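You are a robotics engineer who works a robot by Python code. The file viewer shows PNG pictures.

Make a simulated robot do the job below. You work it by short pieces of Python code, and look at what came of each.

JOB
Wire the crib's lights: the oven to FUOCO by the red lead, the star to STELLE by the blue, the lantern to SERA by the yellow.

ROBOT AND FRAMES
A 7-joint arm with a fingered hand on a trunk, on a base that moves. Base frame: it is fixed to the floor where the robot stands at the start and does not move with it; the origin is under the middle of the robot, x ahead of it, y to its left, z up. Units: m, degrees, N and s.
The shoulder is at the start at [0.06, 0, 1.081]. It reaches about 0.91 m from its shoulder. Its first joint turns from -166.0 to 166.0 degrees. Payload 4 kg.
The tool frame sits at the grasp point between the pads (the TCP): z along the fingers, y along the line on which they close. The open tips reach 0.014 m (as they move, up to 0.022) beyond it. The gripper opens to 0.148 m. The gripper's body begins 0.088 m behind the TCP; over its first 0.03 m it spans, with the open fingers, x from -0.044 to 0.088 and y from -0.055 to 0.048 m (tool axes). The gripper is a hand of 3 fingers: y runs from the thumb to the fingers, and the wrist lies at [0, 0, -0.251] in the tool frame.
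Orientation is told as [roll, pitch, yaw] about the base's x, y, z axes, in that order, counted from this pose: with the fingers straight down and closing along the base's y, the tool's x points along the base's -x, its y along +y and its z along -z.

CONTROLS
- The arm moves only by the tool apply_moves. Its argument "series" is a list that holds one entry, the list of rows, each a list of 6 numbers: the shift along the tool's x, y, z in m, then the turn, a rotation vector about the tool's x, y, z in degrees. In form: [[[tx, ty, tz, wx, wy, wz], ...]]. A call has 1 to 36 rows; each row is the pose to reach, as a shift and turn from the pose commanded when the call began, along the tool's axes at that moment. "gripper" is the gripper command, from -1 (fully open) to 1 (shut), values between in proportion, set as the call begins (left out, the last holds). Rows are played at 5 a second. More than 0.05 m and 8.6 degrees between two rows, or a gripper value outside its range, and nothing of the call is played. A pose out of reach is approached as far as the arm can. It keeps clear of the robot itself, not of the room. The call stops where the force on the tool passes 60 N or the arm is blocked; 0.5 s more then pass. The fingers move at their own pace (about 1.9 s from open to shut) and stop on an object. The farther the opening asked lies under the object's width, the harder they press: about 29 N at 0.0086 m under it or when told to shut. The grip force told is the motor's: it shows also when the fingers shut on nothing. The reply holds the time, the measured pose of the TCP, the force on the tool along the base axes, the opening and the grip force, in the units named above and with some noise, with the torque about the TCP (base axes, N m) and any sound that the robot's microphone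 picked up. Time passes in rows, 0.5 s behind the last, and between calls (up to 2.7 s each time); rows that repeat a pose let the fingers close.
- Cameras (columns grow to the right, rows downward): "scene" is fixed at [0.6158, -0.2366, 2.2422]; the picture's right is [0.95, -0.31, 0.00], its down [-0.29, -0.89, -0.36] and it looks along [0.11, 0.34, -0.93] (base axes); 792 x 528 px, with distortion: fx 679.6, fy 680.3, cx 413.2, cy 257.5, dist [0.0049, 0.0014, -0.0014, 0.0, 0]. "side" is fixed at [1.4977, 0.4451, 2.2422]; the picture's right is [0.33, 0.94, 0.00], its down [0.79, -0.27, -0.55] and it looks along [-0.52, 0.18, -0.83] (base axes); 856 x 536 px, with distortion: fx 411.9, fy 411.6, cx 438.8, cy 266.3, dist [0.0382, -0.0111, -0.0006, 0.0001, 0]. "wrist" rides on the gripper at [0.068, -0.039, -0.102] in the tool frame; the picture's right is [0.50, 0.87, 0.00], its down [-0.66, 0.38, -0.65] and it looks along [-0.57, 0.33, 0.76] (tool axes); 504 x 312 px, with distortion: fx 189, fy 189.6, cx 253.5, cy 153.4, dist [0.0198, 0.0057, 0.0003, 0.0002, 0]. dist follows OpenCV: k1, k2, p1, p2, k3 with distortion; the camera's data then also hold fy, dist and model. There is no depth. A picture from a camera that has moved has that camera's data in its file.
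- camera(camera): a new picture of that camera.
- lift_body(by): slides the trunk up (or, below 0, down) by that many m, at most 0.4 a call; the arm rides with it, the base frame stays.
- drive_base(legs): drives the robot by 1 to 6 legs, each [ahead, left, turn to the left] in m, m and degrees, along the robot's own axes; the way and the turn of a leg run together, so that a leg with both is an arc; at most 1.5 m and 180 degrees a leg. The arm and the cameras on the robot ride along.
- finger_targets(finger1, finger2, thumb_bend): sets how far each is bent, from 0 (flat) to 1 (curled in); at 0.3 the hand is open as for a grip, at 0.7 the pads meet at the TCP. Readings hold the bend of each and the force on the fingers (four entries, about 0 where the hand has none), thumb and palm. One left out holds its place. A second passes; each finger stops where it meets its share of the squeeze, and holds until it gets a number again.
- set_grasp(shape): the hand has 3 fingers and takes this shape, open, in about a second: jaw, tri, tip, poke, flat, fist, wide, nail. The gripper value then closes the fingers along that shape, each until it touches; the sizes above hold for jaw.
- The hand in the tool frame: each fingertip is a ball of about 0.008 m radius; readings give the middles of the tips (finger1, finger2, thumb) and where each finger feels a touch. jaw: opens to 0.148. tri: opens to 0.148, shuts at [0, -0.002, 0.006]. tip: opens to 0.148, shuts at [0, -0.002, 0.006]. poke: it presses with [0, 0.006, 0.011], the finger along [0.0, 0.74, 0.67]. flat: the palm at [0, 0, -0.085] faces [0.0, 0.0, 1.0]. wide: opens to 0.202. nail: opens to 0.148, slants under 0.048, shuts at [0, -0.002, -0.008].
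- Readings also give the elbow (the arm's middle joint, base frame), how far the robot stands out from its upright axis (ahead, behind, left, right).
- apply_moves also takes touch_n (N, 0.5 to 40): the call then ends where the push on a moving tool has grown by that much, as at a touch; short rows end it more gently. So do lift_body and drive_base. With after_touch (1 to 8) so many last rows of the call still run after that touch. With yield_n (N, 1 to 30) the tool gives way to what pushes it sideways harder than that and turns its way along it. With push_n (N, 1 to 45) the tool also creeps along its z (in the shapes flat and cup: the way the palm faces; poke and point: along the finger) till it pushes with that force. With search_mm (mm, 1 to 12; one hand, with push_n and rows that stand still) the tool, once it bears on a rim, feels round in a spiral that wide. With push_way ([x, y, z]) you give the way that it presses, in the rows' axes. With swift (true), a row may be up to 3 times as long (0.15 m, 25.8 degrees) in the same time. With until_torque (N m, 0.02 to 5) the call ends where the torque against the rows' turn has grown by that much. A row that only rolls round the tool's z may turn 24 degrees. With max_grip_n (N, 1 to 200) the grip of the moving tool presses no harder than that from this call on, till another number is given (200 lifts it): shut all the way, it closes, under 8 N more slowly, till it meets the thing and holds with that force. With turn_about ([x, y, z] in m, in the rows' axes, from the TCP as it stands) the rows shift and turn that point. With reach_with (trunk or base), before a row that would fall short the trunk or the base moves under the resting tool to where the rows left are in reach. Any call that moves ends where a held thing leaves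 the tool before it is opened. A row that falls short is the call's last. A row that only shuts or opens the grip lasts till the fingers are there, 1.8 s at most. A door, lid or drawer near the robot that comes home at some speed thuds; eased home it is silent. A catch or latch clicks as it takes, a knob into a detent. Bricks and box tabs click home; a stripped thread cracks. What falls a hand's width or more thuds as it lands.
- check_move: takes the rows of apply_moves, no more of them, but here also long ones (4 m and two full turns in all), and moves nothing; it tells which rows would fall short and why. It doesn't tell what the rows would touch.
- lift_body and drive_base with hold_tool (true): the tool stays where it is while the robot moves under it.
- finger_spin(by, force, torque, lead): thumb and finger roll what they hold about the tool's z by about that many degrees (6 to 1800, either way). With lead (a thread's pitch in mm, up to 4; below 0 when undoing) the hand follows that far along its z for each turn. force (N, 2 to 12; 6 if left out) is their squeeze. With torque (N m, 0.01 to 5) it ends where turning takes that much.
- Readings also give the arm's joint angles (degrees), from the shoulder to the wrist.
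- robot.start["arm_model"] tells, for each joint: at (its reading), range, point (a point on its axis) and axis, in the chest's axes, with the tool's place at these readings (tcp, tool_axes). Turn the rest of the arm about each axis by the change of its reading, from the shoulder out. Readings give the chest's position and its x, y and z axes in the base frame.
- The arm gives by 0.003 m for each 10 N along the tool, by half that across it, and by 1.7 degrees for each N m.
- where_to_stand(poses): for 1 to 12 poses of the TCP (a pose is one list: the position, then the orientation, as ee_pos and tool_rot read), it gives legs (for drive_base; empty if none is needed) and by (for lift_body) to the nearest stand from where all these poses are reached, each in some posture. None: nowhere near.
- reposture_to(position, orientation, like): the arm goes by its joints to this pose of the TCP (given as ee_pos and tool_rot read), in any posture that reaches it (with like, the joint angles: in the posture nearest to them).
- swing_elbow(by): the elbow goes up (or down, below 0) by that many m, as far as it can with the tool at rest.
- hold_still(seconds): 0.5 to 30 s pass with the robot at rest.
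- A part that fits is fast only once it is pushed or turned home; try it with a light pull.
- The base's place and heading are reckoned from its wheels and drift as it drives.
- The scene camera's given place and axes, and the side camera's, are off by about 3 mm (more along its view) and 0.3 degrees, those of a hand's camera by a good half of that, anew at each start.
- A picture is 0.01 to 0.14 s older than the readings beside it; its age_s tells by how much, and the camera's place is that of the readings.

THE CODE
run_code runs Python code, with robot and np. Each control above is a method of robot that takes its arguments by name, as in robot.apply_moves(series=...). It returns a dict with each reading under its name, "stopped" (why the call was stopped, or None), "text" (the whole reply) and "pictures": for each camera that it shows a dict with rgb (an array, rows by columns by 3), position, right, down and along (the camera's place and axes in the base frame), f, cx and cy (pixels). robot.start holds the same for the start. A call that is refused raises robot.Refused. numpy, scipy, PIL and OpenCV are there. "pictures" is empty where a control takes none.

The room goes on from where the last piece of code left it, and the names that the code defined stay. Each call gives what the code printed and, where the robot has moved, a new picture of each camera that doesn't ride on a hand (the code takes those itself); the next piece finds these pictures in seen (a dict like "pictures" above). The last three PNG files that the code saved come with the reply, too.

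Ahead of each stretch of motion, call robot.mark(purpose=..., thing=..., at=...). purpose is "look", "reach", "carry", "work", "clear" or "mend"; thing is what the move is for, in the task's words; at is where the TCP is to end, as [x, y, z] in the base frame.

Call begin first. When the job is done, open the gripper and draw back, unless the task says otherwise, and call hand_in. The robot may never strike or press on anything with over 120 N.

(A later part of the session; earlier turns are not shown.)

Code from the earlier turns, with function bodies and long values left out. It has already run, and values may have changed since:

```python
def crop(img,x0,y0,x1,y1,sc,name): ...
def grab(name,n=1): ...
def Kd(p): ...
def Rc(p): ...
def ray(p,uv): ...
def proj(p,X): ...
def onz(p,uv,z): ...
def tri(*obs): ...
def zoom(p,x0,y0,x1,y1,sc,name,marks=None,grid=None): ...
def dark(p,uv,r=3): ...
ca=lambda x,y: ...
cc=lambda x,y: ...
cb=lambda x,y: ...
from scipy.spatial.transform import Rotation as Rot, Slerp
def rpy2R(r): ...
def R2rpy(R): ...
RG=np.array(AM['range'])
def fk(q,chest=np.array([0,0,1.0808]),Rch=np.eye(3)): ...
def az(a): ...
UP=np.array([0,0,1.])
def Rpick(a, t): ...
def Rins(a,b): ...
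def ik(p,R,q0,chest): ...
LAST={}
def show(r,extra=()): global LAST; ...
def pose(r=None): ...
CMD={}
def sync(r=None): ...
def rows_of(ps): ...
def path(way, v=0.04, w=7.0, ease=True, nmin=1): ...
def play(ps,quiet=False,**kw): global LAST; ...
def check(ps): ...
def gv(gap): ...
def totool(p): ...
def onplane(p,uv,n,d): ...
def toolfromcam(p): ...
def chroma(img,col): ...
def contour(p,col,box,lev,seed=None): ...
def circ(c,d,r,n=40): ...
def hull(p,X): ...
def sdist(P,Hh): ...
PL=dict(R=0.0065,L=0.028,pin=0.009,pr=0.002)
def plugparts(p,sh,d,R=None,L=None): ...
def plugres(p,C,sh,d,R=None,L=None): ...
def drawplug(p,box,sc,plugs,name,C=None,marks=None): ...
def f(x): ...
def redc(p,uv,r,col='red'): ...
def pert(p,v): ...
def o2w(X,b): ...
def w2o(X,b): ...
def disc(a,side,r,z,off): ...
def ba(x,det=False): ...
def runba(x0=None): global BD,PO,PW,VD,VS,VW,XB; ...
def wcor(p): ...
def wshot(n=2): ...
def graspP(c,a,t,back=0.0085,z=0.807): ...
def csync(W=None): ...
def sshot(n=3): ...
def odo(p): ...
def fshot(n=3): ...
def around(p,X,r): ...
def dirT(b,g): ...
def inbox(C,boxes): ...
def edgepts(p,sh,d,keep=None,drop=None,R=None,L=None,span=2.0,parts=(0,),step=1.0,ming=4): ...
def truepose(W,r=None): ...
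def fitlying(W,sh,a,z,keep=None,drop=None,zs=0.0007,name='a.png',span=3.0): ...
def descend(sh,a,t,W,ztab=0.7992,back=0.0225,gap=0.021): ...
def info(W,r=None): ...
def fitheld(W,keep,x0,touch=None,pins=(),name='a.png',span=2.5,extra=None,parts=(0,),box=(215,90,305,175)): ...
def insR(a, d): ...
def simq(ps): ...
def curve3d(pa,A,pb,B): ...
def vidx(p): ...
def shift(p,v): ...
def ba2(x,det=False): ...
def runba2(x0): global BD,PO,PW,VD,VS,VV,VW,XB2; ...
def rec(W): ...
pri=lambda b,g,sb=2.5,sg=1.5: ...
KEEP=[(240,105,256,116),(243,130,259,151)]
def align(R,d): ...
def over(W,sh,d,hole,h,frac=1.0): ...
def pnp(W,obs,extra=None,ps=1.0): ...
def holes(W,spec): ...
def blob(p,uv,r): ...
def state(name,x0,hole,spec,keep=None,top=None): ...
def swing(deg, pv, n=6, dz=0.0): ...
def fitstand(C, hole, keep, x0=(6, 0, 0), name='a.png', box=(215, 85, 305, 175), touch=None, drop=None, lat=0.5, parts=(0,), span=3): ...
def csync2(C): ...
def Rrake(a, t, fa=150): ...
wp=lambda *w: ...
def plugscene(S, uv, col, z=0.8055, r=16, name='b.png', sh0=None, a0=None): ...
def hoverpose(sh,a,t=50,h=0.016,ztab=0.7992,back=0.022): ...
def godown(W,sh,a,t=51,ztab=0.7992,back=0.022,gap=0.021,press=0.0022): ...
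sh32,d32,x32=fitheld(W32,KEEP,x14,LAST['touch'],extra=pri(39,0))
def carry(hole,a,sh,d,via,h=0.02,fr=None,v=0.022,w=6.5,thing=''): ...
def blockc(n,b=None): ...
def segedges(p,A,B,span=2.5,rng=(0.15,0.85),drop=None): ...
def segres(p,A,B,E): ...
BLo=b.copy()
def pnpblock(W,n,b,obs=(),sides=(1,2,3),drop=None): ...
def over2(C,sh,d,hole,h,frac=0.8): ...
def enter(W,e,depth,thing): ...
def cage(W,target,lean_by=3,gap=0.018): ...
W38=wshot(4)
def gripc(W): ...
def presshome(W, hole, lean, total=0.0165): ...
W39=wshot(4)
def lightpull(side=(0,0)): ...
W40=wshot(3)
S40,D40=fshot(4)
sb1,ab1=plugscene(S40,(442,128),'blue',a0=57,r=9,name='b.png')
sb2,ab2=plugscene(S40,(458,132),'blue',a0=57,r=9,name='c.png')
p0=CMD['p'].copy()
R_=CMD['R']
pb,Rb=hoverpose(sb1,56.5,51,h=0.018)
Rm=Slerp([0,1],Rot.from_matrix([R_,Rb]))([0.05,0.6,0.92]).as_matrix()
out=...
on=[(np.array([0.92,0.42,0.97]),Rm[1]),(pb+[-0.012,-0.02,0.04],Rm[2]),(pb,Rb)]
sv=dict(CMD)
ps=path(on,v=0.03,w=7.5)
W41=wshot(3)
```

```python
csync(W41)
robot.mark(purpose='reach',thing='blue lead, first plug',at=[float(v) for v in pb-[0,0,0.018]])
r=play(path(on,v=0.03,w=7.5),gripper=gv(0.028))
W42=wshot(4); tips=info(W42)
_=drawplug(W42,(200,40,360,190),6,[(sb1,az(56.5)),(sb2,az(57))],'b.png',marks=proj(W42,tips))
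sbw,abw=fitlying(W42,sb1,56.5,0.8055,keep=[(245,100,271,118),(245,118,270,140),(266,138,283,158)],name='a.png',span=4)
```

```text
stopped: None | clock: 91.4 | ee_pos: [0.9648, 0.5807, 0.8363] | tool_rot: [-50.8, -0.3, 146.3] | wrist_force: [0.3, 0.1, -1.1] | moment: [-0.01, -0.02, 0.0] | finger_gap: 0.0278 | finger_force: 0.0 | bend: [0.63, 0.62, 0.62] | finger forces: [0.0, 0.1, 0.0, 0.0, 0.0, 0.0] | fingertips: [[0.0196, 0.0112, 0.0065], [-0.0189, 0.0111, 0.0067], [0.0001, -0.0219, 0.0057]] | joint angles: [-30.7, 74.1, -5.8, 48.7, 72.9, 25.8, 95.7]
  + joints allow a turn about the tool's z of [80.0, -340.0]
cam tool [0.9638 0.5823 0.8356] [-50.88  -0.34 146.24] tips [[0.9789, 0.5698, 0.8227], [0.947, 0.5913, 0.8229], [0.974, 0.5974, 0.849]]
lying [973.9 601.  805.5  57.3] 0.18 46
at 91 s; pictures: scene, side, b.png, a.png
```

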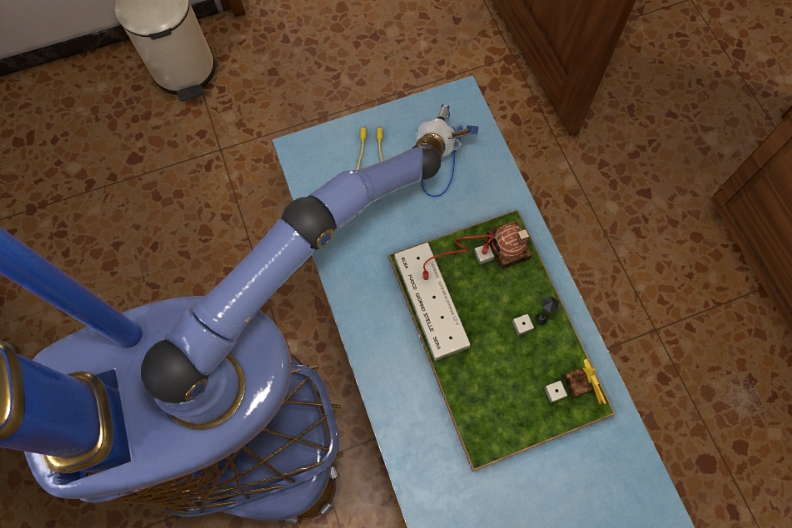

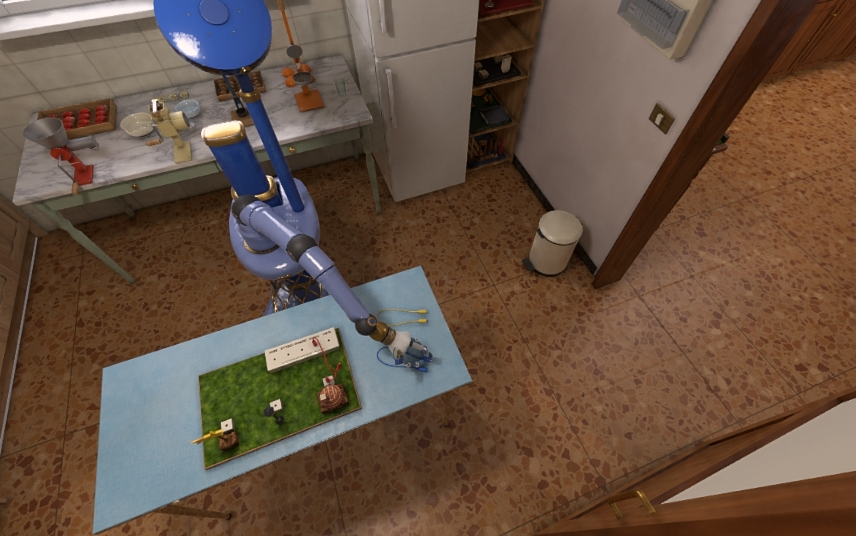

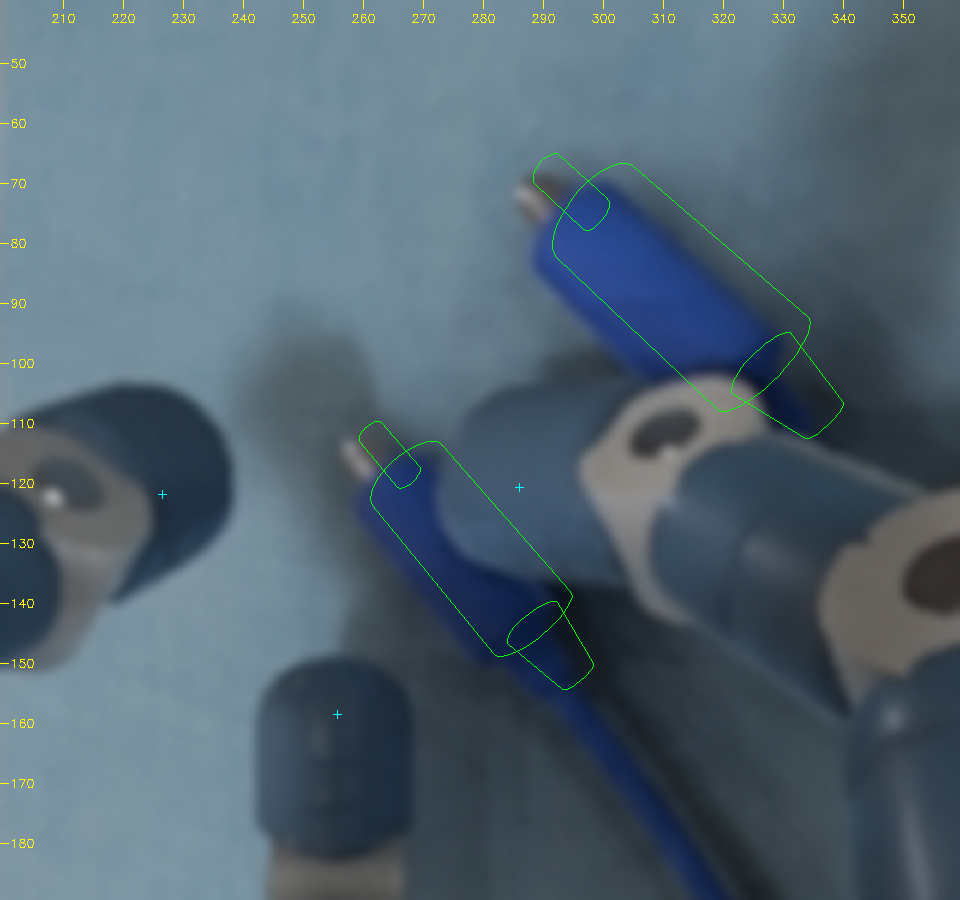

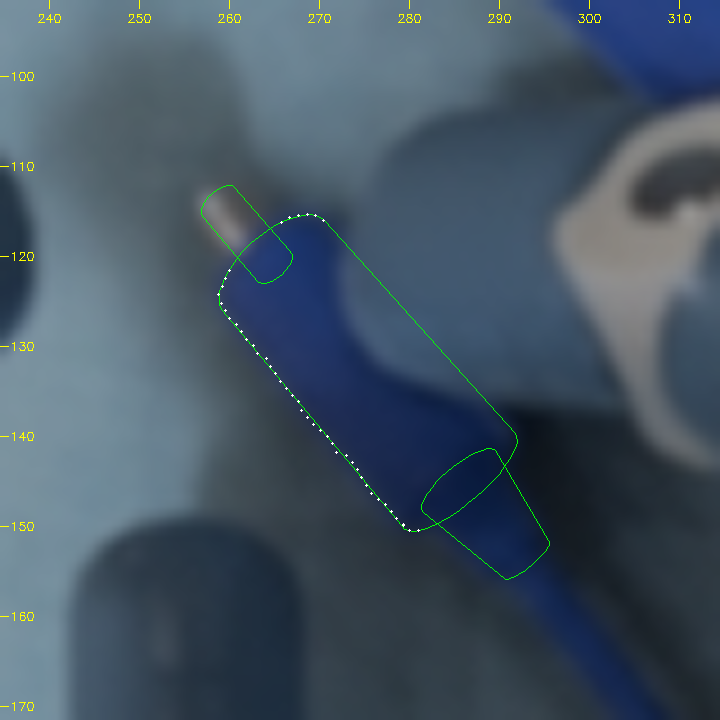

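```python
def pinch(W):
    fz=LAST.get('mean force',LAST['wrist_force'])[2]; ff=sum(LAST['finger forces'][:2])
    if ff<3.8: play([(CMD['p']-[0,0,min(0.003,(5.5-ff)*0.0005)],CMD['R'])]); ff=sum(LAST['finger forces'][:2])
    assert 3.0<ff<11,ff
    r=robot.finger_targets(finger1=0.80,finger2=0.80); show(r)
    W=wshot(4); info(W); return W
W43=godown(W42,sbw,abw,press=0.0032)
drawplug(W43,(220,80,320,180),9,[(sbw,az(abw))],'b.png')
W44=pinch(W43)
sh44,d44,x44=fitheld(W44,KEEP,x32,LAST['touch'],extra=pri(39,0))
```

```text
stopped: None | clock: 93.5 | ee_pos: [0.9653, 0.5818, 0.8175] | tool_rot: [-51.3, 0.1, 147.1] | wrist_force: [-0.3, -0.2, 4.6] | moment: [0.03, 0.03, 0.01] | finger_gap: 0.0198 | finger_force: 0.0 | bend: [0.65, 0.65, 0.65] | finger forces: [2.3, 2.5, 0.1, 0.0, 0.1, 0.0] | fingertips: [[0.0155, 0.0064, 0.0045], [-0.0155, 0.0065, 0.0057], [0.0003, -0.0199, 0.007]] | joint angles: [-29.8, 76.6, -3.9, 47.1, 73.9, 25.1, 92.3]
  + touch [[0.0174, 0.0143, 0.0105], [-0.0187, 0.0141, 0.0108], None]
  + joints allow a turn about the tool's z of [80.0, -330.0]
cam tool [0.9635 0.584  0.8179] [-5.1270e+01  1.2000e-01  1.4701e+02] tips [[0.9762, 0.5751, 0.8101], [0.9507, 0.5927, 0.8092], [0.9735, 0.5988, 0.829]]
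touch world [[0.9777, 0.5738, 0.8002], [0.9476, 0.5938, 0.8001], None]
stopped: None | clock: 94.4 | ee_pos: [0.965, 0.5816, 0.8149] | tool_rot: [-51.1, 0.1, 147.1] | wrist_force: [-0.3, 0.2, 0.5] | moment: [0.01, 0.03, -0.02] | finger_gap: 0.0104 | finger_force: 8.0 | bend: [0.69, 0.69, 0.65] | finger forces: [7.5, 7.5, 0.0, 0.0, 0.1, 0.0] | fingertips: [[0.0117, 0.0034, 0.0043], [-0.0119, 0.0039, 0.0036], [0.0003, -0.0199, 0.007]] | joint angles: [-29.9, 76.9, -4.0, 46.9, 73.8, 25.0, 92.4]
  + mean force [0.08, 0.01, 1.09]
  + touch [[0.0062, 0.0034, 0.0044], [-0.0061, 0.0044, 0.003], None]
cam tool [0.9649 0.5825 0.8143] [-5.1170e+01  8.0000e-02  1.4708e+02] tips [[0.9754, 0.5772, 0.809], [0.9551, 0.5893, 0.809], [0.9749, 0.5974, 0.8254]]
touch world [[0.9708, 0.5802, 0.8089], [0.9595, 0.5855, 0.809], None]
held [-0.2 -7.7 21.  40.1 -1.1] sd [0.6 0.4 1.1 2.  1.2] cost 5.8 n 33 touch from shoulder [19.9, 21.4] pin tip [ -0.4 -13.4  27.9]
at 94 s; pictures: scene, side, b.png, a.png
```

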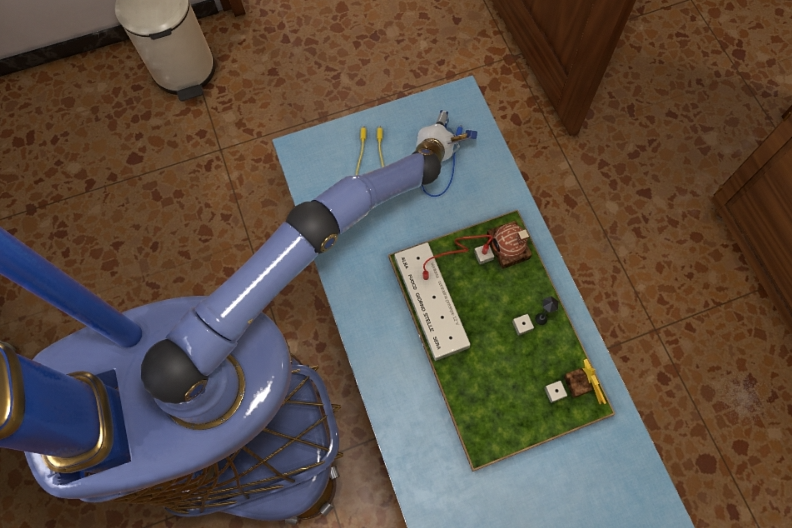

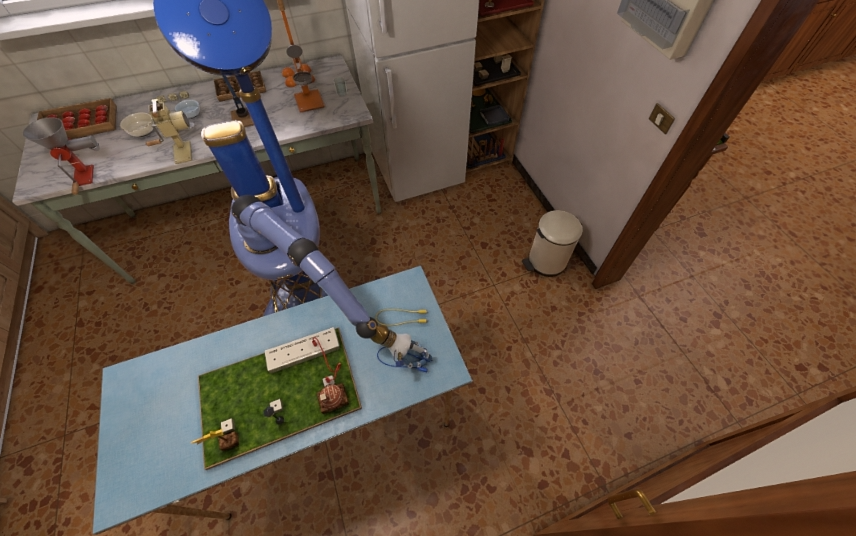

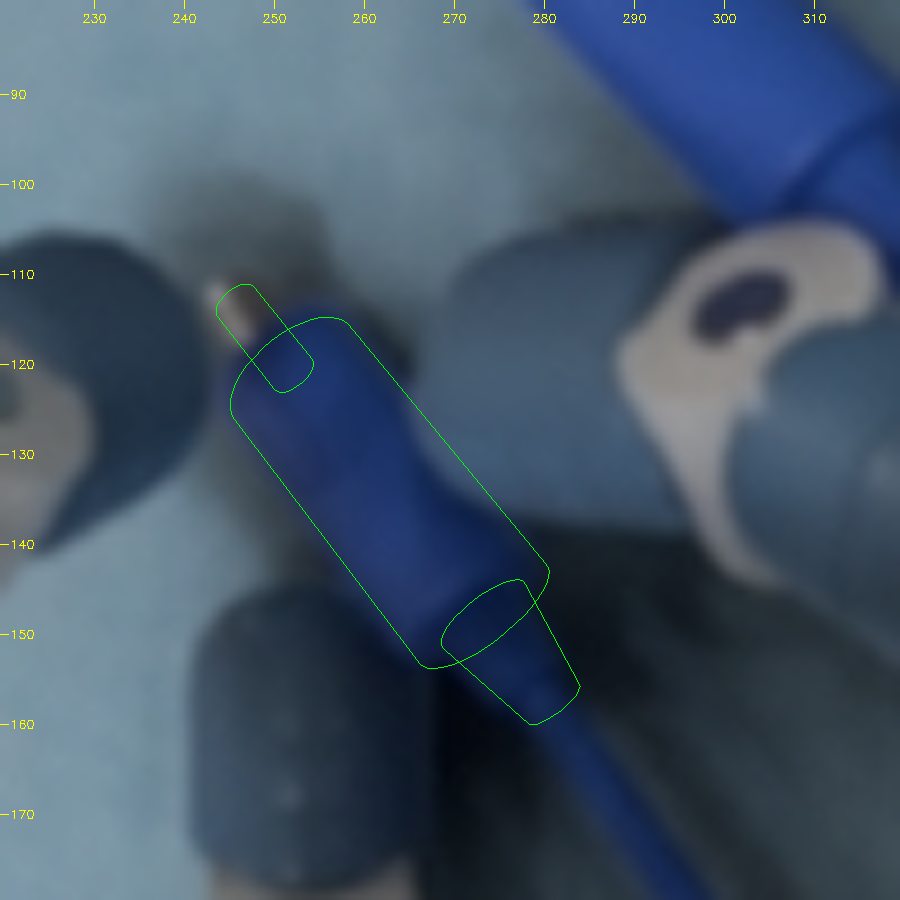

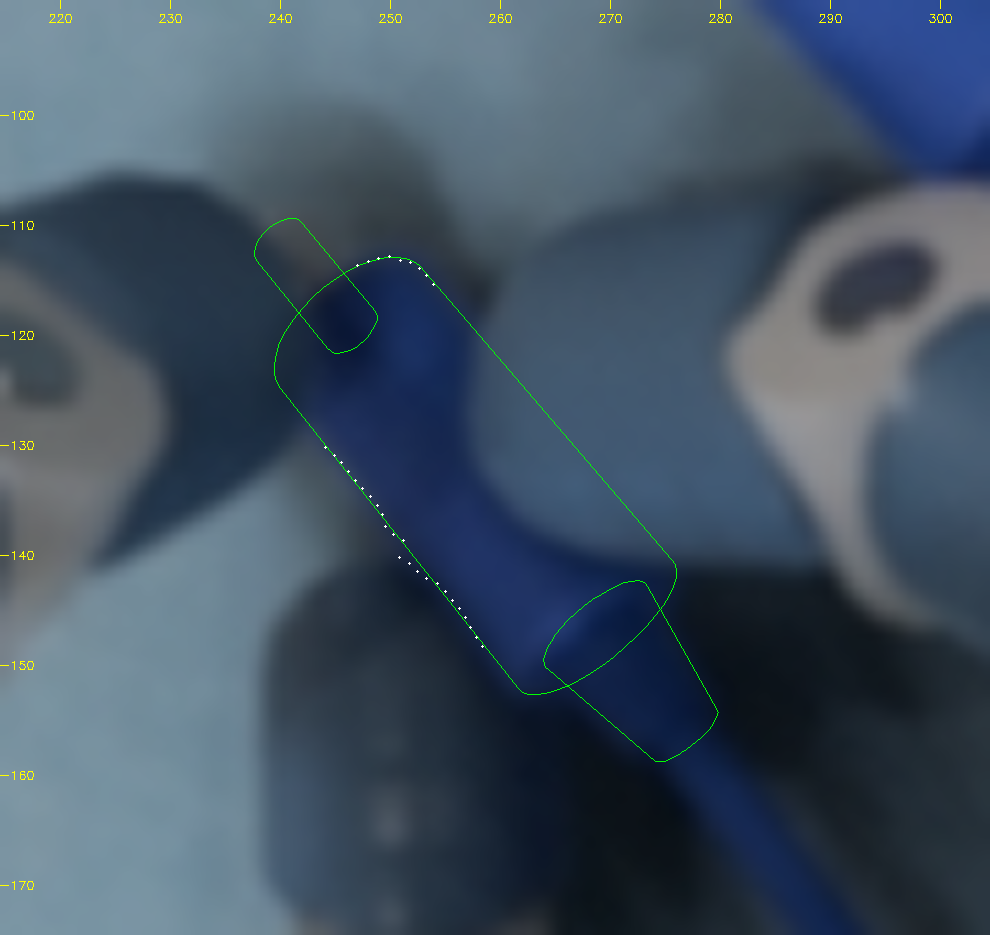

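```python
import inspect
S,D=fshot(3)
zoom(S,250,60,620,340,3,'a.png',grid=20)
zoom(D,300,150,560,400,4,'b.png',grid=20)
W=wshot(2); zoom(W,0,0,504,312,2,'c.png')
print(CMD)
```

```text
{'p': array([0.96239878, 0.58304798, 0.81410037]), 'R': array([[ 0.84138713, -0.34010543,  0.41999523],
       [-0.54043288, -0.52950208,  0.65388061],
       [ 0.        , -0.77714596, -0.62932039]])}
at 94 s; pictures: a.png, b.png, c.png
```

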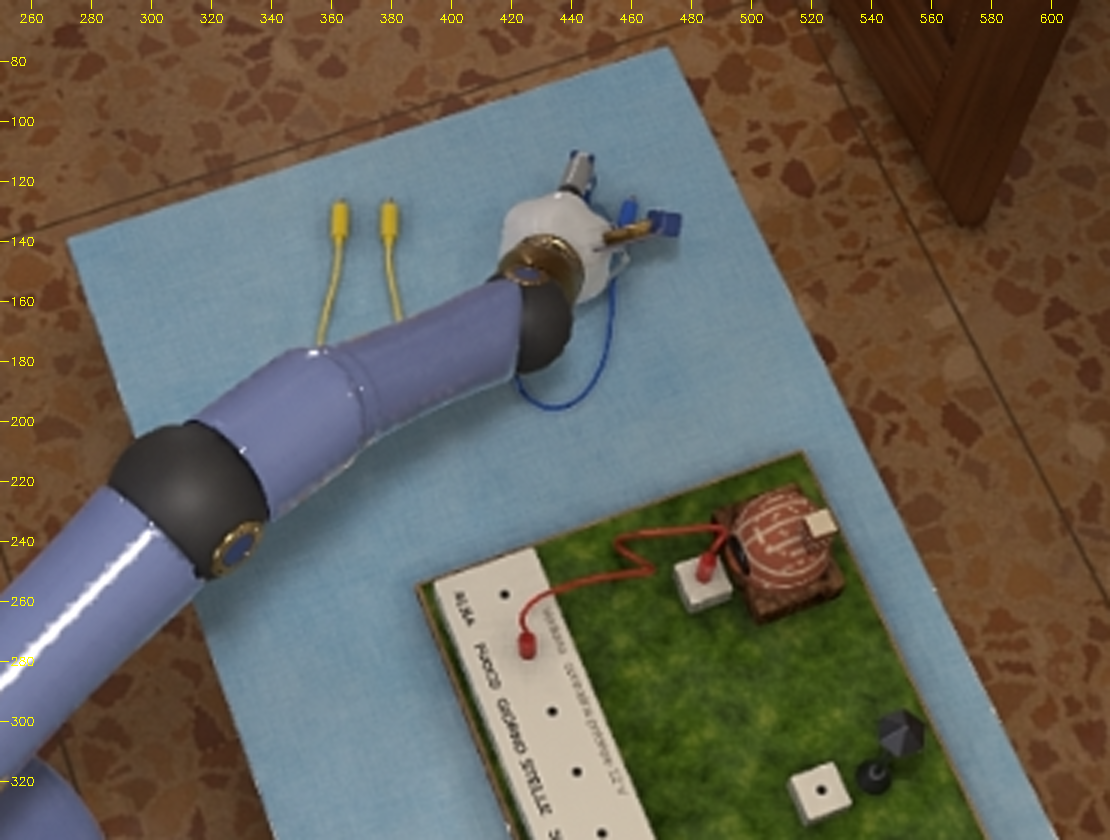

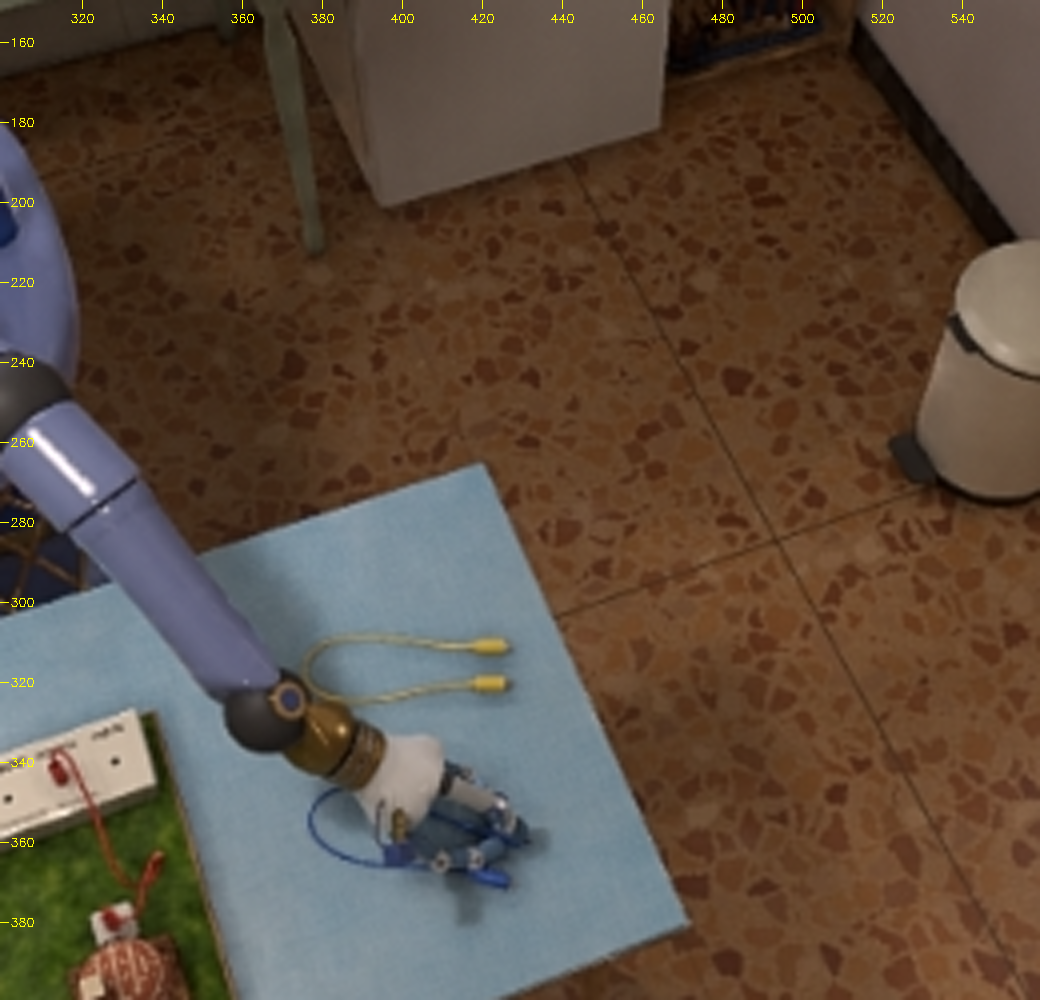

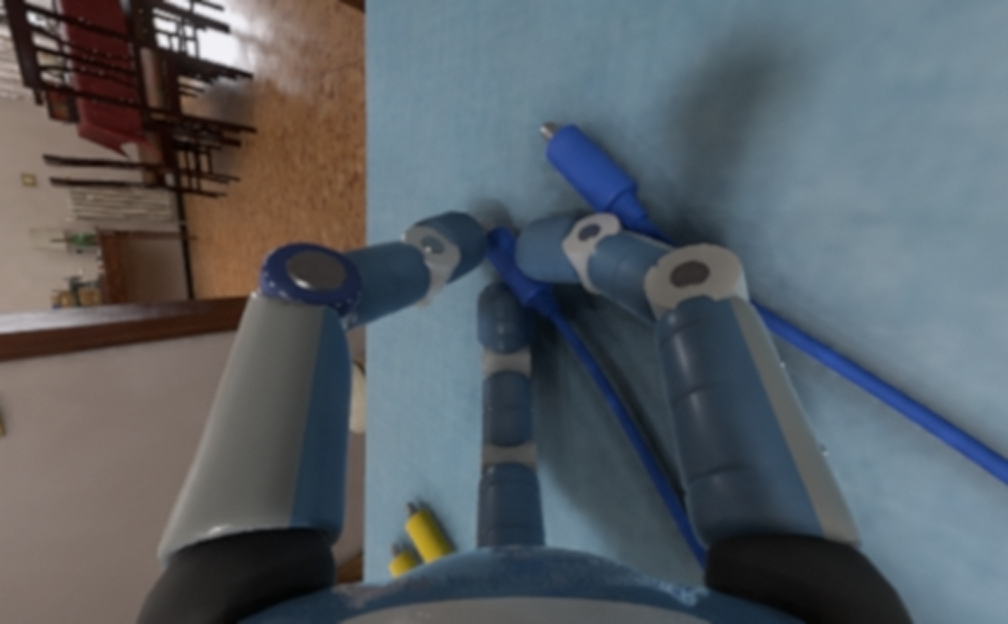

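```python
zoom(S,330,200,640,528,3,'a.png',grid=20,marks=[proj(S,np.array(p))[0] for p in [(0.69,-0.13,0.8),(0.6,-0.13,0.8),(0.6,0.1,0.8),(0.69,0.1,0.8),(0.69,-0.25,0.8),(0.85,-0.25,0.8)]])
zoom(D,160,260,400,460,4,'b.png',grid=20)
print(LAST['chest position'],LAST['joint angles'],LAST.get('stands out'))
```

```text
[0.2485, 0.12, 1.0807] [-29.9, 76.9, -4.0, 46.9, 73.8, 25.0, 92.4] [0.765, 0.341, 0.487, 0.307]
at 94 s; pictures: a.png, b.png
```

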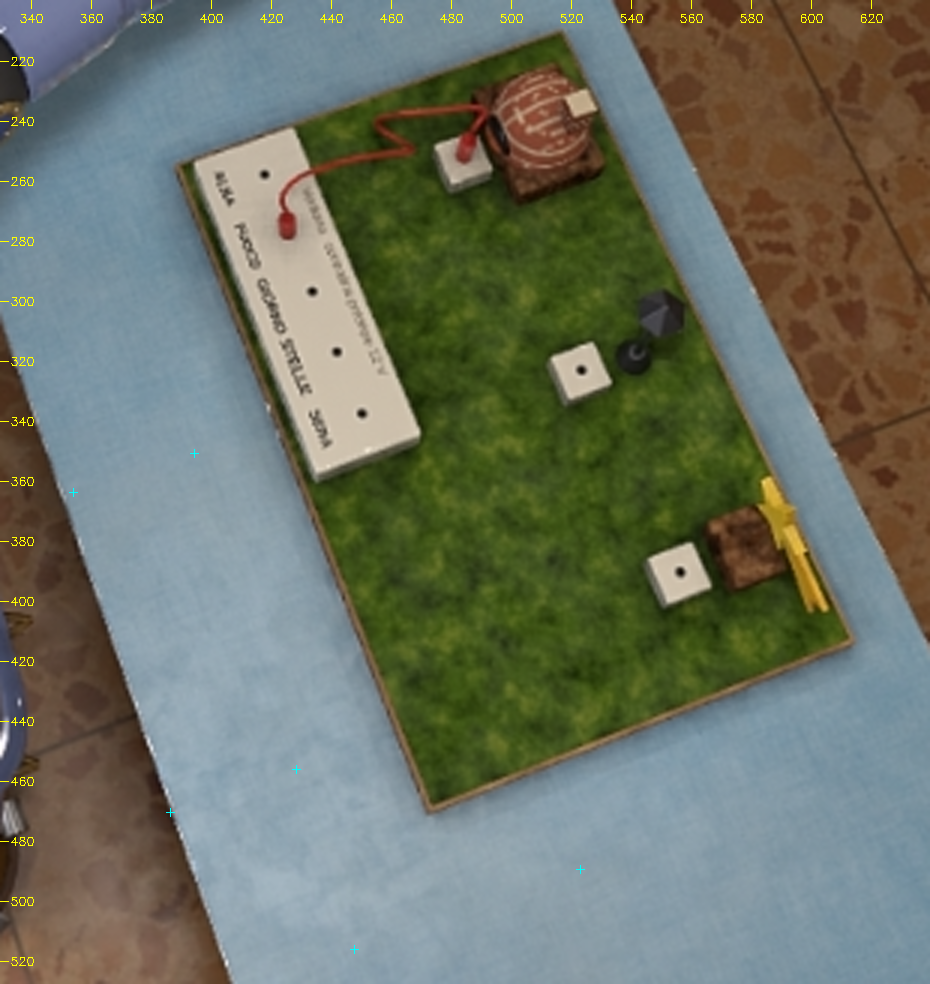

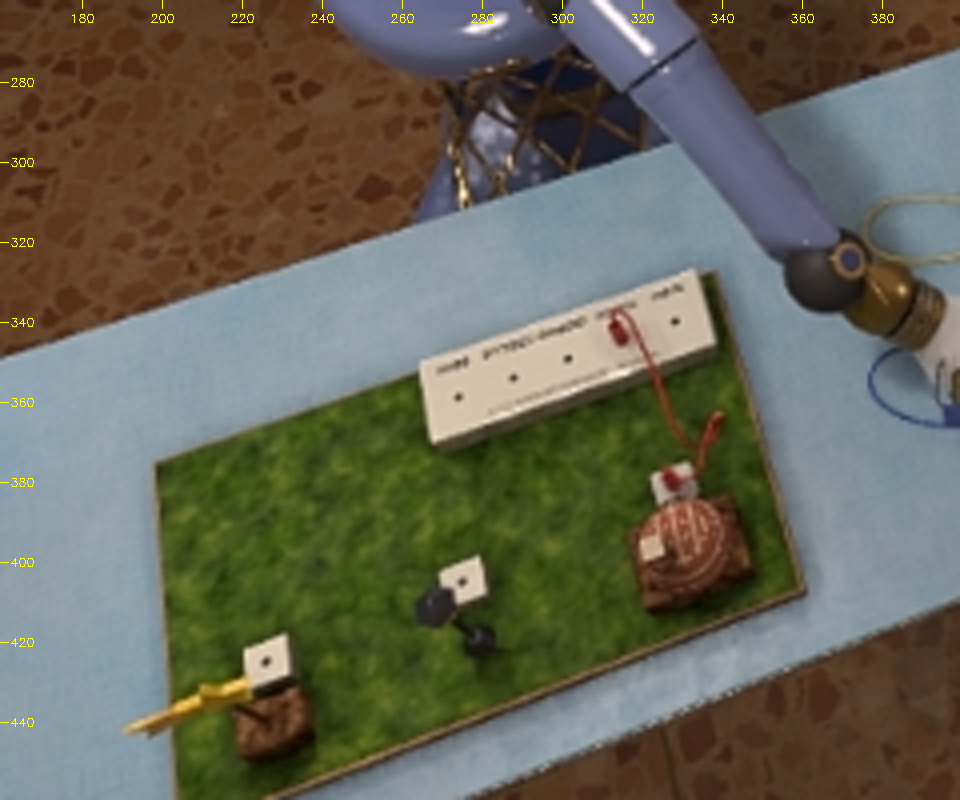

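```python
print(RG.tolist())
def simall(ps,q=None,step=4):
    q=np.array(LAST['joint angles']) if q is None else np.array(q,float); ch=np.array(LAST['chest position']); worst=0
    for i,(p,R) in enumerate(ps):
        q,e=ik(p,R,q,ch); worst=max(worst,e)
        if step and (i%step==step-1 or i==len(ps)-1): print(i,np.round(p,3),q.round(0),round(e,2))
    return q,worst
csync(W44)
C0=dict(CMD)
for a in (140,160):
    CMD.update(C0)
    Ri=insR(a,d44); pi=PO['STELLE']+[0,0,0.02]-Ri@(sh44+d44*PL['pin'])
    sl=Slerp([0,1],Rot.from_matrix([CMD['R'],Ri])); RR=lambda f:sl(f).as_matrix()
    way=[((0.963,0.58,0.85),RR(0)),((0.91,0.51,1.05),RR(.15)),((0.82,0.40,1.25),RR(.45)),((0.72,0.18,1.30),RR(.75)),((0.78,-0.08,1.28),RR(1)),((0.83,-0.10,1.15),RR(1)),((0.82,0.03,1.05),RR(1)),(pi,Ri)]
    ps=path(way,v=0.035,w=6.5); print('lean',a,len(ps)); q,wst=simall(ps)
    CMD['p'],CMD['R']=pi,Ri
    Ru=Rins(a,8); Rp=Rpick(-75,51)
    ps2=path([(pi,Ru),(pi+[-.02,0,0.12],Ru),(np.array([0.87,-0.11,0.90]),Rp),(np.array([0.87,-0.11,0.825]),Rp)],v=.035,w=8); print('to pick'); q2,w2=simall(ps2,q,6)
    CMD['p'],CMD['R']=ps2[-1]
    for a2 in (220,182):
        Ri2=insR(a2,d44); pi2=PO['star']+[0,0,0.02]-Ri2@(sh44+d44*PL['pin'])
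        ps3=path([(np.array([0.88,-0.10,0.87]),Rp),(pi2,Ri2)],v=.03,w=7); print('to star',a2); simall(ps3,q2,7)
CMD.update(C0)
```

```text
[[-164.0, 164.0], [-84.0, 118.0], [-147.0, 147.0], [2.0, 147.0], [-164.0, 164.0], [-115.0, 115.0], [-172.0, 172.0]]
lean 140 50
3 [0.952 0.565 0.919] [-34.  62. -12.  57.  66.  32. 101.] 0.0
7 [0.916 0.518 1.031] [-38.  46. -21.  65.  53.  44. 107.] 0.0
11 [0.875 0.47  1.148] [-42.  37. -30.  57.  37.  65. 111.] 0.0
15 [0.827 0.411 1.243] [-43.  32. -34.  45.  25.  85. 106.] 0.0
19 [0.767 0.317 1.281] [-51.  17. -37.  60.   8.  88.  92.] 0.0
23 [0.721 0.196 1.3  ] [-56.  -0. -37.  76. -14.  87.  80.] 0.0
27 [0.734 0.058 1.297] [-51.  -6. -44.  84. -23.  78.  59.] 0.0
31 [ 0.769 -0.065  1.285] [-44.  -1. -58.  85. -17.  61.  33.] 0.0
35 [ 0.818 -0.097  1.204] [-33.  11. -58.  92.  -3.  43.  21.] 0.0
39 [ 0.827 -0.059  1.105] [-39.  17. -59. 106.  -2.  28.  28.] 0.0
43 [0.817 0.05  1.027] [-59.  27. -66. 117.  -3.  20.  45.] 0.0
47 [0.804 0.119 0.924] [-62.  41. -58. 122.   5.   9.  55.] 0.0
49 [0.8   0.133 0.895] [-62.  45. -55. 122.   7.   7.  57.] 0.0
to pick
5 [0.796 0.133 0.917] [-27.  33. -30. 103.  15.  43.  31.] 0.0
11 [0.785 0.117 1.013] [-28.  28. -31.  91.   4.  65.  18.] 0.0
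17 [0.817 0.033 0.994] [-19.  40. -26.  78. -10.  71. -19.] 0.0
23 [ 0.854 -0.066  0.955] [-13.  48. -25.  79. -28.  59. -51.] 0.0
29 [ 0.87  -0.11   0.893] [-15.  53. -28.  91. -51.  35. -64.] 0.0
32 [ 0.87  -0.11   0.825] [-16.  62. -30.  89. -52.  31. -57.] 0.0
to star 220
6 [ 0.907 -0.098  0.88 ] [  6.  52.  -8.  74. -27.  43. -77.] 0.0
13 [ 0.947 -0.096  0.886] [ 29.  60.  13.  55.   2.  53. -84.] 0.0
19 [ 0.974 -0.096  0.887] [ 40.  69.  25.  48.  18.  55. -82.] 0.0
to star 182
6 [ 0.905 -0.096  0.879] [ -2.  53. -16.  77. -31.  40. -62.] 0.0
13 [ 0.94  -0.093  0.885] [ 14.  51.  -3.  72.  -7.  36. -54.] 0.0
20 [ 0.969 -0.092  0.887] [ 33.  51.  15.  79.  16.  18. -47.] 0.0
22 [ 0.972 -0.092  0.887] [ 36.  52.  20.  81.  19.  14. -47.] 0.0
lean 160 50
3 [0.952 0.565 0.919] [-33.  62. -11.  57.  66.  32.  99.] 0.0
7 [0.916 0.518 1.031] [-37.  45. -19.  67.  55.  42. 102.] 0.0
11 [0.875 0.47  1.148] [-41.  35. -28.  62.  38.  60. 104.] 0.0
15 [0.827 0.411 1.243] [-44.  27. -31.  54.  25.  78.  96.] 0.0
19 [0.768 0.317 1.281] [-50.  11. -33.  68.   7.  80.  82.] 0.0
23 [0.721 0.196 1.3  ] [-51.  -6. -32.  83. -12.  79.  67.] 0.0
27 [0.734 0.059 1.297] [-48. -12. -43.  88. -18.  71.  41.] 0.0
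31 [ 0.769 -0.064  1.285] [-53.  -7. -69.  87.  -8.  57.   8.] 0.0
35 [ 0.817 -0.096  1.205] [-34.  12. -68.  94.  26.  44. -22.] 0.0
39 [ 0.827 -0.06   1.106] [-35.  15. -62. 109.  34.  27. -27.] 0.0
43 [0.817 0.049 1.028] [-53.  18. -63. 122.  35.  12. -15.] 0.0
47 [0.803 0.117 0.924] [-38.  25. -34. 130.  38.  -8.  -8.] 0.0
49 [0.799 0.13  0.895] [-35.  28. -27. 130.  36. -13.  -3.] 0.0
to pick
5 [0.795 0.13  0.914] [-34.  35. -40. 105.  29.  43.  -0.] 0.0
11 [0.785 0.113 1.012] [-36.  30. -44.  93.  12.  64.  -8.] 0.0
17 [0.822 0.015 0.988] [-25.  42. -39.  81.  -2.  65. -43.] 0.0
23 [ 0.861 -0.087  0.94 ] [-20.  51. -38.  83. -20.  47. -70.] 0.0
29 [ 0.87  -0.11   0.837] [-23.  65. -41.  90. -32.  26. -71.] 0.0
30 [ 0.87  -0.11   0.825] [-23.  67. -41.  89. -32.  25. -70.] 0.0
to star 220
6 [ 0.907 -0.098  0.88 ] [ -1.  53. -20.  74. -13.  41. -86.] 0.0
13 [ 0.947 -0.096  0.886] [ 23.  59.   0.  55.  15.  54. -90.] 0.0
19 [ 0.974 -0.096  0.887] [ 36.  67.  12.  48.  32.  57. -87.] 0.0
to star 182
6 [ 0.905 -0.096  0.879] [ -9.  55. -29.  77. -15.  38. -72.] 0.0
13 [ 0.94  -0.093  0.885] [  7.  52. -15.  72.   8.  36. -63.] 0.0
20 [ 0.969 -0.092  0.887] [ 27.  51.   6.  79.  34.  20. -61.] 0.0
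22 [ 0.972 -0.092  0.887] [ 31.  51.  11.  81.  38.  16. -62.] 0.0
at 94 s; pictures: none, as the robot has not moved
```

```python
csync(W44)
a=160
Ri=insR(a,d44); pi=PO['STELLE']+[0,0,0.02]-Ri@(sh44+d44*PL['pin'])
sl=Slerp([0,1],Rot.from_matrix([CMD['R'],Ri])); RR=lambda f:sl(f).as_matrix()
print(np.degrees(Rot.from_matrix(Ri@CMD['R'].T).as_rotvec()))
for f in np.linspace(0,1,11): R=RR(f); print(round(f,1),'plug dir',(R@d44).round(2),'z',R[:,2].round(2),'x',R[:,0].round(2))
way=[((0.963,0.58,0.85),RR(0)),((0.91,0.51,1.05),RR(.15)),((0.82,0.40,1.25),RR(.45)),((0.72,0.18,1.30),RR(.75)),((0.78,-0.08,1.28),RR(1)),((0.83,-0.10,1.15),RR(1)),((0.82,0.03,1.05),RR(1)),(pi,Ri)]
ps=path(way,v=0.035,w=6.5)
check(ps[1::2]+[ps[-1]])
def handpts(p,R):
    P={'cam':(0.068,-0.039,-0.102),'k1':(0.055,0.035,-0.045),'k2':(-0.055,0.035,-0.045),'kt':(0,-0.065,-0.045),'palm':(0,0,-0.088),'wrist':(0,0,-0.251)}
    print({k:(p+R@np.array(v)).round(3).tolist() for k,v in P.items()})
handpts(pi-[0,0,0.023],Ri)
```

```text
[-96.10283251 -33.11712109  77.17586255]
0.0 plug dir [0.53 0.85 0.02] z [ 0.42  0.65 -0.63] x [ 0.84 -0.54  0.  ]
0.1 plug dir [ 0.41  0.91 -0.1 ] z [ 0.38  0.6  -0.71] x [ 0.9  -0.41  0.13]
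0.2 plug dir [ 0.3   0.93 -0.23] z [ 0.35  0.52 -0.78] x [ 0.93 -0.26  0.24]
0.3 plug dir [ 0.19  0.91 -0.37] z [ 0.33  0.43 -0.84] x [ 0.94 -0.08  0.33]
0.4 plug dir [ 0.1   0.85 -0.51] z [ 0.33  0.33 -0.89] x [0.92 0.1  0.38]
0.5 plug dir [ 0.02  0.76 -0.65] z [ 0.34  0.22 -0.91] x [0.87 0.29 0.4 ]
0.6 plug dir [-0.03  0.64 -0.76] z [ 0.37  0.11 -0.92] x [0.8  0.47 0.38]
0.7 plug dir [-0.06  0.5  -0.86] z [ 0.42  0.01 -0.91] x [0.7  0.63 0.33]
0.8 plug dir [-0.07  0.34 -0.94] z [ 0.47 -0.08 -0.88] x [0.59 0.77 0.25]
0.9 plug dir [-0.05  0.17 -0.98] z [ 0.54 -0.15 -0.83] x [0.47 0.87 0.15]
1.0 plug dir [-0. -0. -1.] z [ 0.61 -0.21 -0.77] x [0.34 0.94 0.02]
every row is in reach
fingertips at the last pose, as now bent (base frame): [[0.809, 0.138, 0.895], [0.801, 0.116, 0.894], [0.79, 0.133, 0.878]]
{'cam': [0.732, 0.226, 0.926], 'k1': [0.815, 0.182, 0.93], 'k2': [0.777, 0.079, 0.928], 'kt': [0.725, 0.157, 0.865], 'palm': [0.745, 0.149, 0.939], 'wrist': [0.645, 0.182, 1.064]}
at 94 s; pictures: scene, side
```

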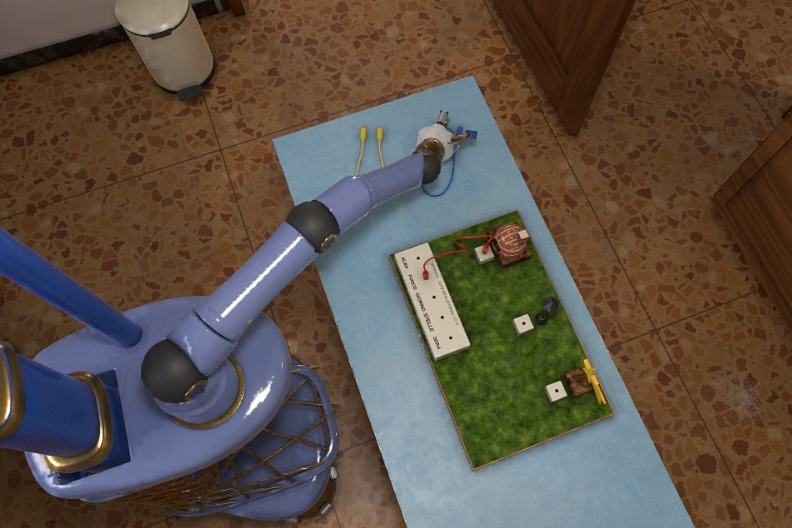

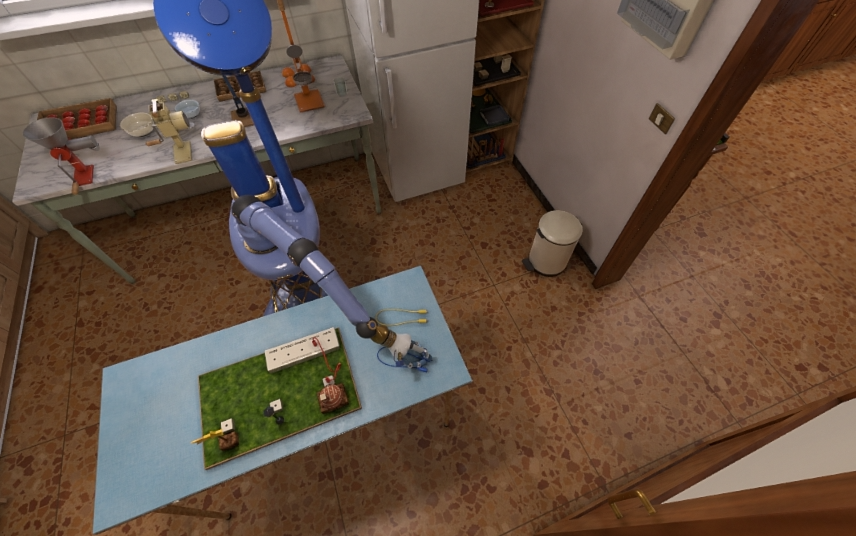

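```python
csync(W44)
robot.mark(purpose='carry',thing='blue lead: first plug to STELLE',at=[float(v) for v in pi-[0,0,0.024]])
RiB,piB=Ri.copy(),pi.copy()
way=[((0.963,0.58,0.845),RR(0)),((0.915,0.51,1.04),RR(.15)),((0.82,0.40,1.24),RR(.45)),((0.725,0.19,1.29),RR(.75)),((0.80,-0.07,1.26),RR(1))]
ps=path(way,v=0.036,w=6.5); print(len(ps)); check(ps)
r=play(ps)
S,D=fshot(1); W=wshot(2); info(W)
zoom(S,330,200,640,528,3,'a.png',grid=20)
zoom(D,140,230,400,460,4,'b.png',grid=20)
zoom(W,0,0,504,312,2,'c.png')
```

```text
32
every row is in reach
fingertips at the last pose, as now bent (base frame): [[0.811, -0.063, 1.26], [0.803, -0.085, 1.259], [0.792, -0.068, 1.243]]
stopped: None | clock: 101.3 | ee_pos: [0.8007, -0.0724, 1.2596] | tool_rot: [40.3, 1.3, -110.0] | wrist_force: [-0.2, 0.1, 0.3] | moment: [-0.03, -0.04, 0.0] | finger_gap: 0.0108 | finger_force: 6.8 | bend: [0.69, 0.69, 0.65] | finger forces: [6.2, 6.6, 0.0, 0.1, 0.0, 0.1] | fingertips: [[0.0109, 0.0043, 0.0043], [-0.0119, 0.0039, 0.0036], [0.0003, -0.0199, 0.007]] | joint angles: [-51.6, 6.3, -80.8, 89.0, 14.9, 50.6, -11.7]
  + touch [[0.0063, 0.0052, 0.0053], [-0.0055, 0.0043, 0.0055], None]
  + joints allow a turn about the tool's z of [210.0, -160.0]
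cam tool [ 0.8007 -0.0732  1.2595] [  40.21    1.24 -110.08] tips [[0.8101, -0.0651, 1.2593], [0.8016, -0.0862, 1.259], [0.7909, -0.0689, 1.2414]]
touch world [[0.8098, -0.0698, 1.259], [0.8052, -0.0807, 1.258], None]
at 102 s; pictures: scene, side, a.png, b.png, c.png
```

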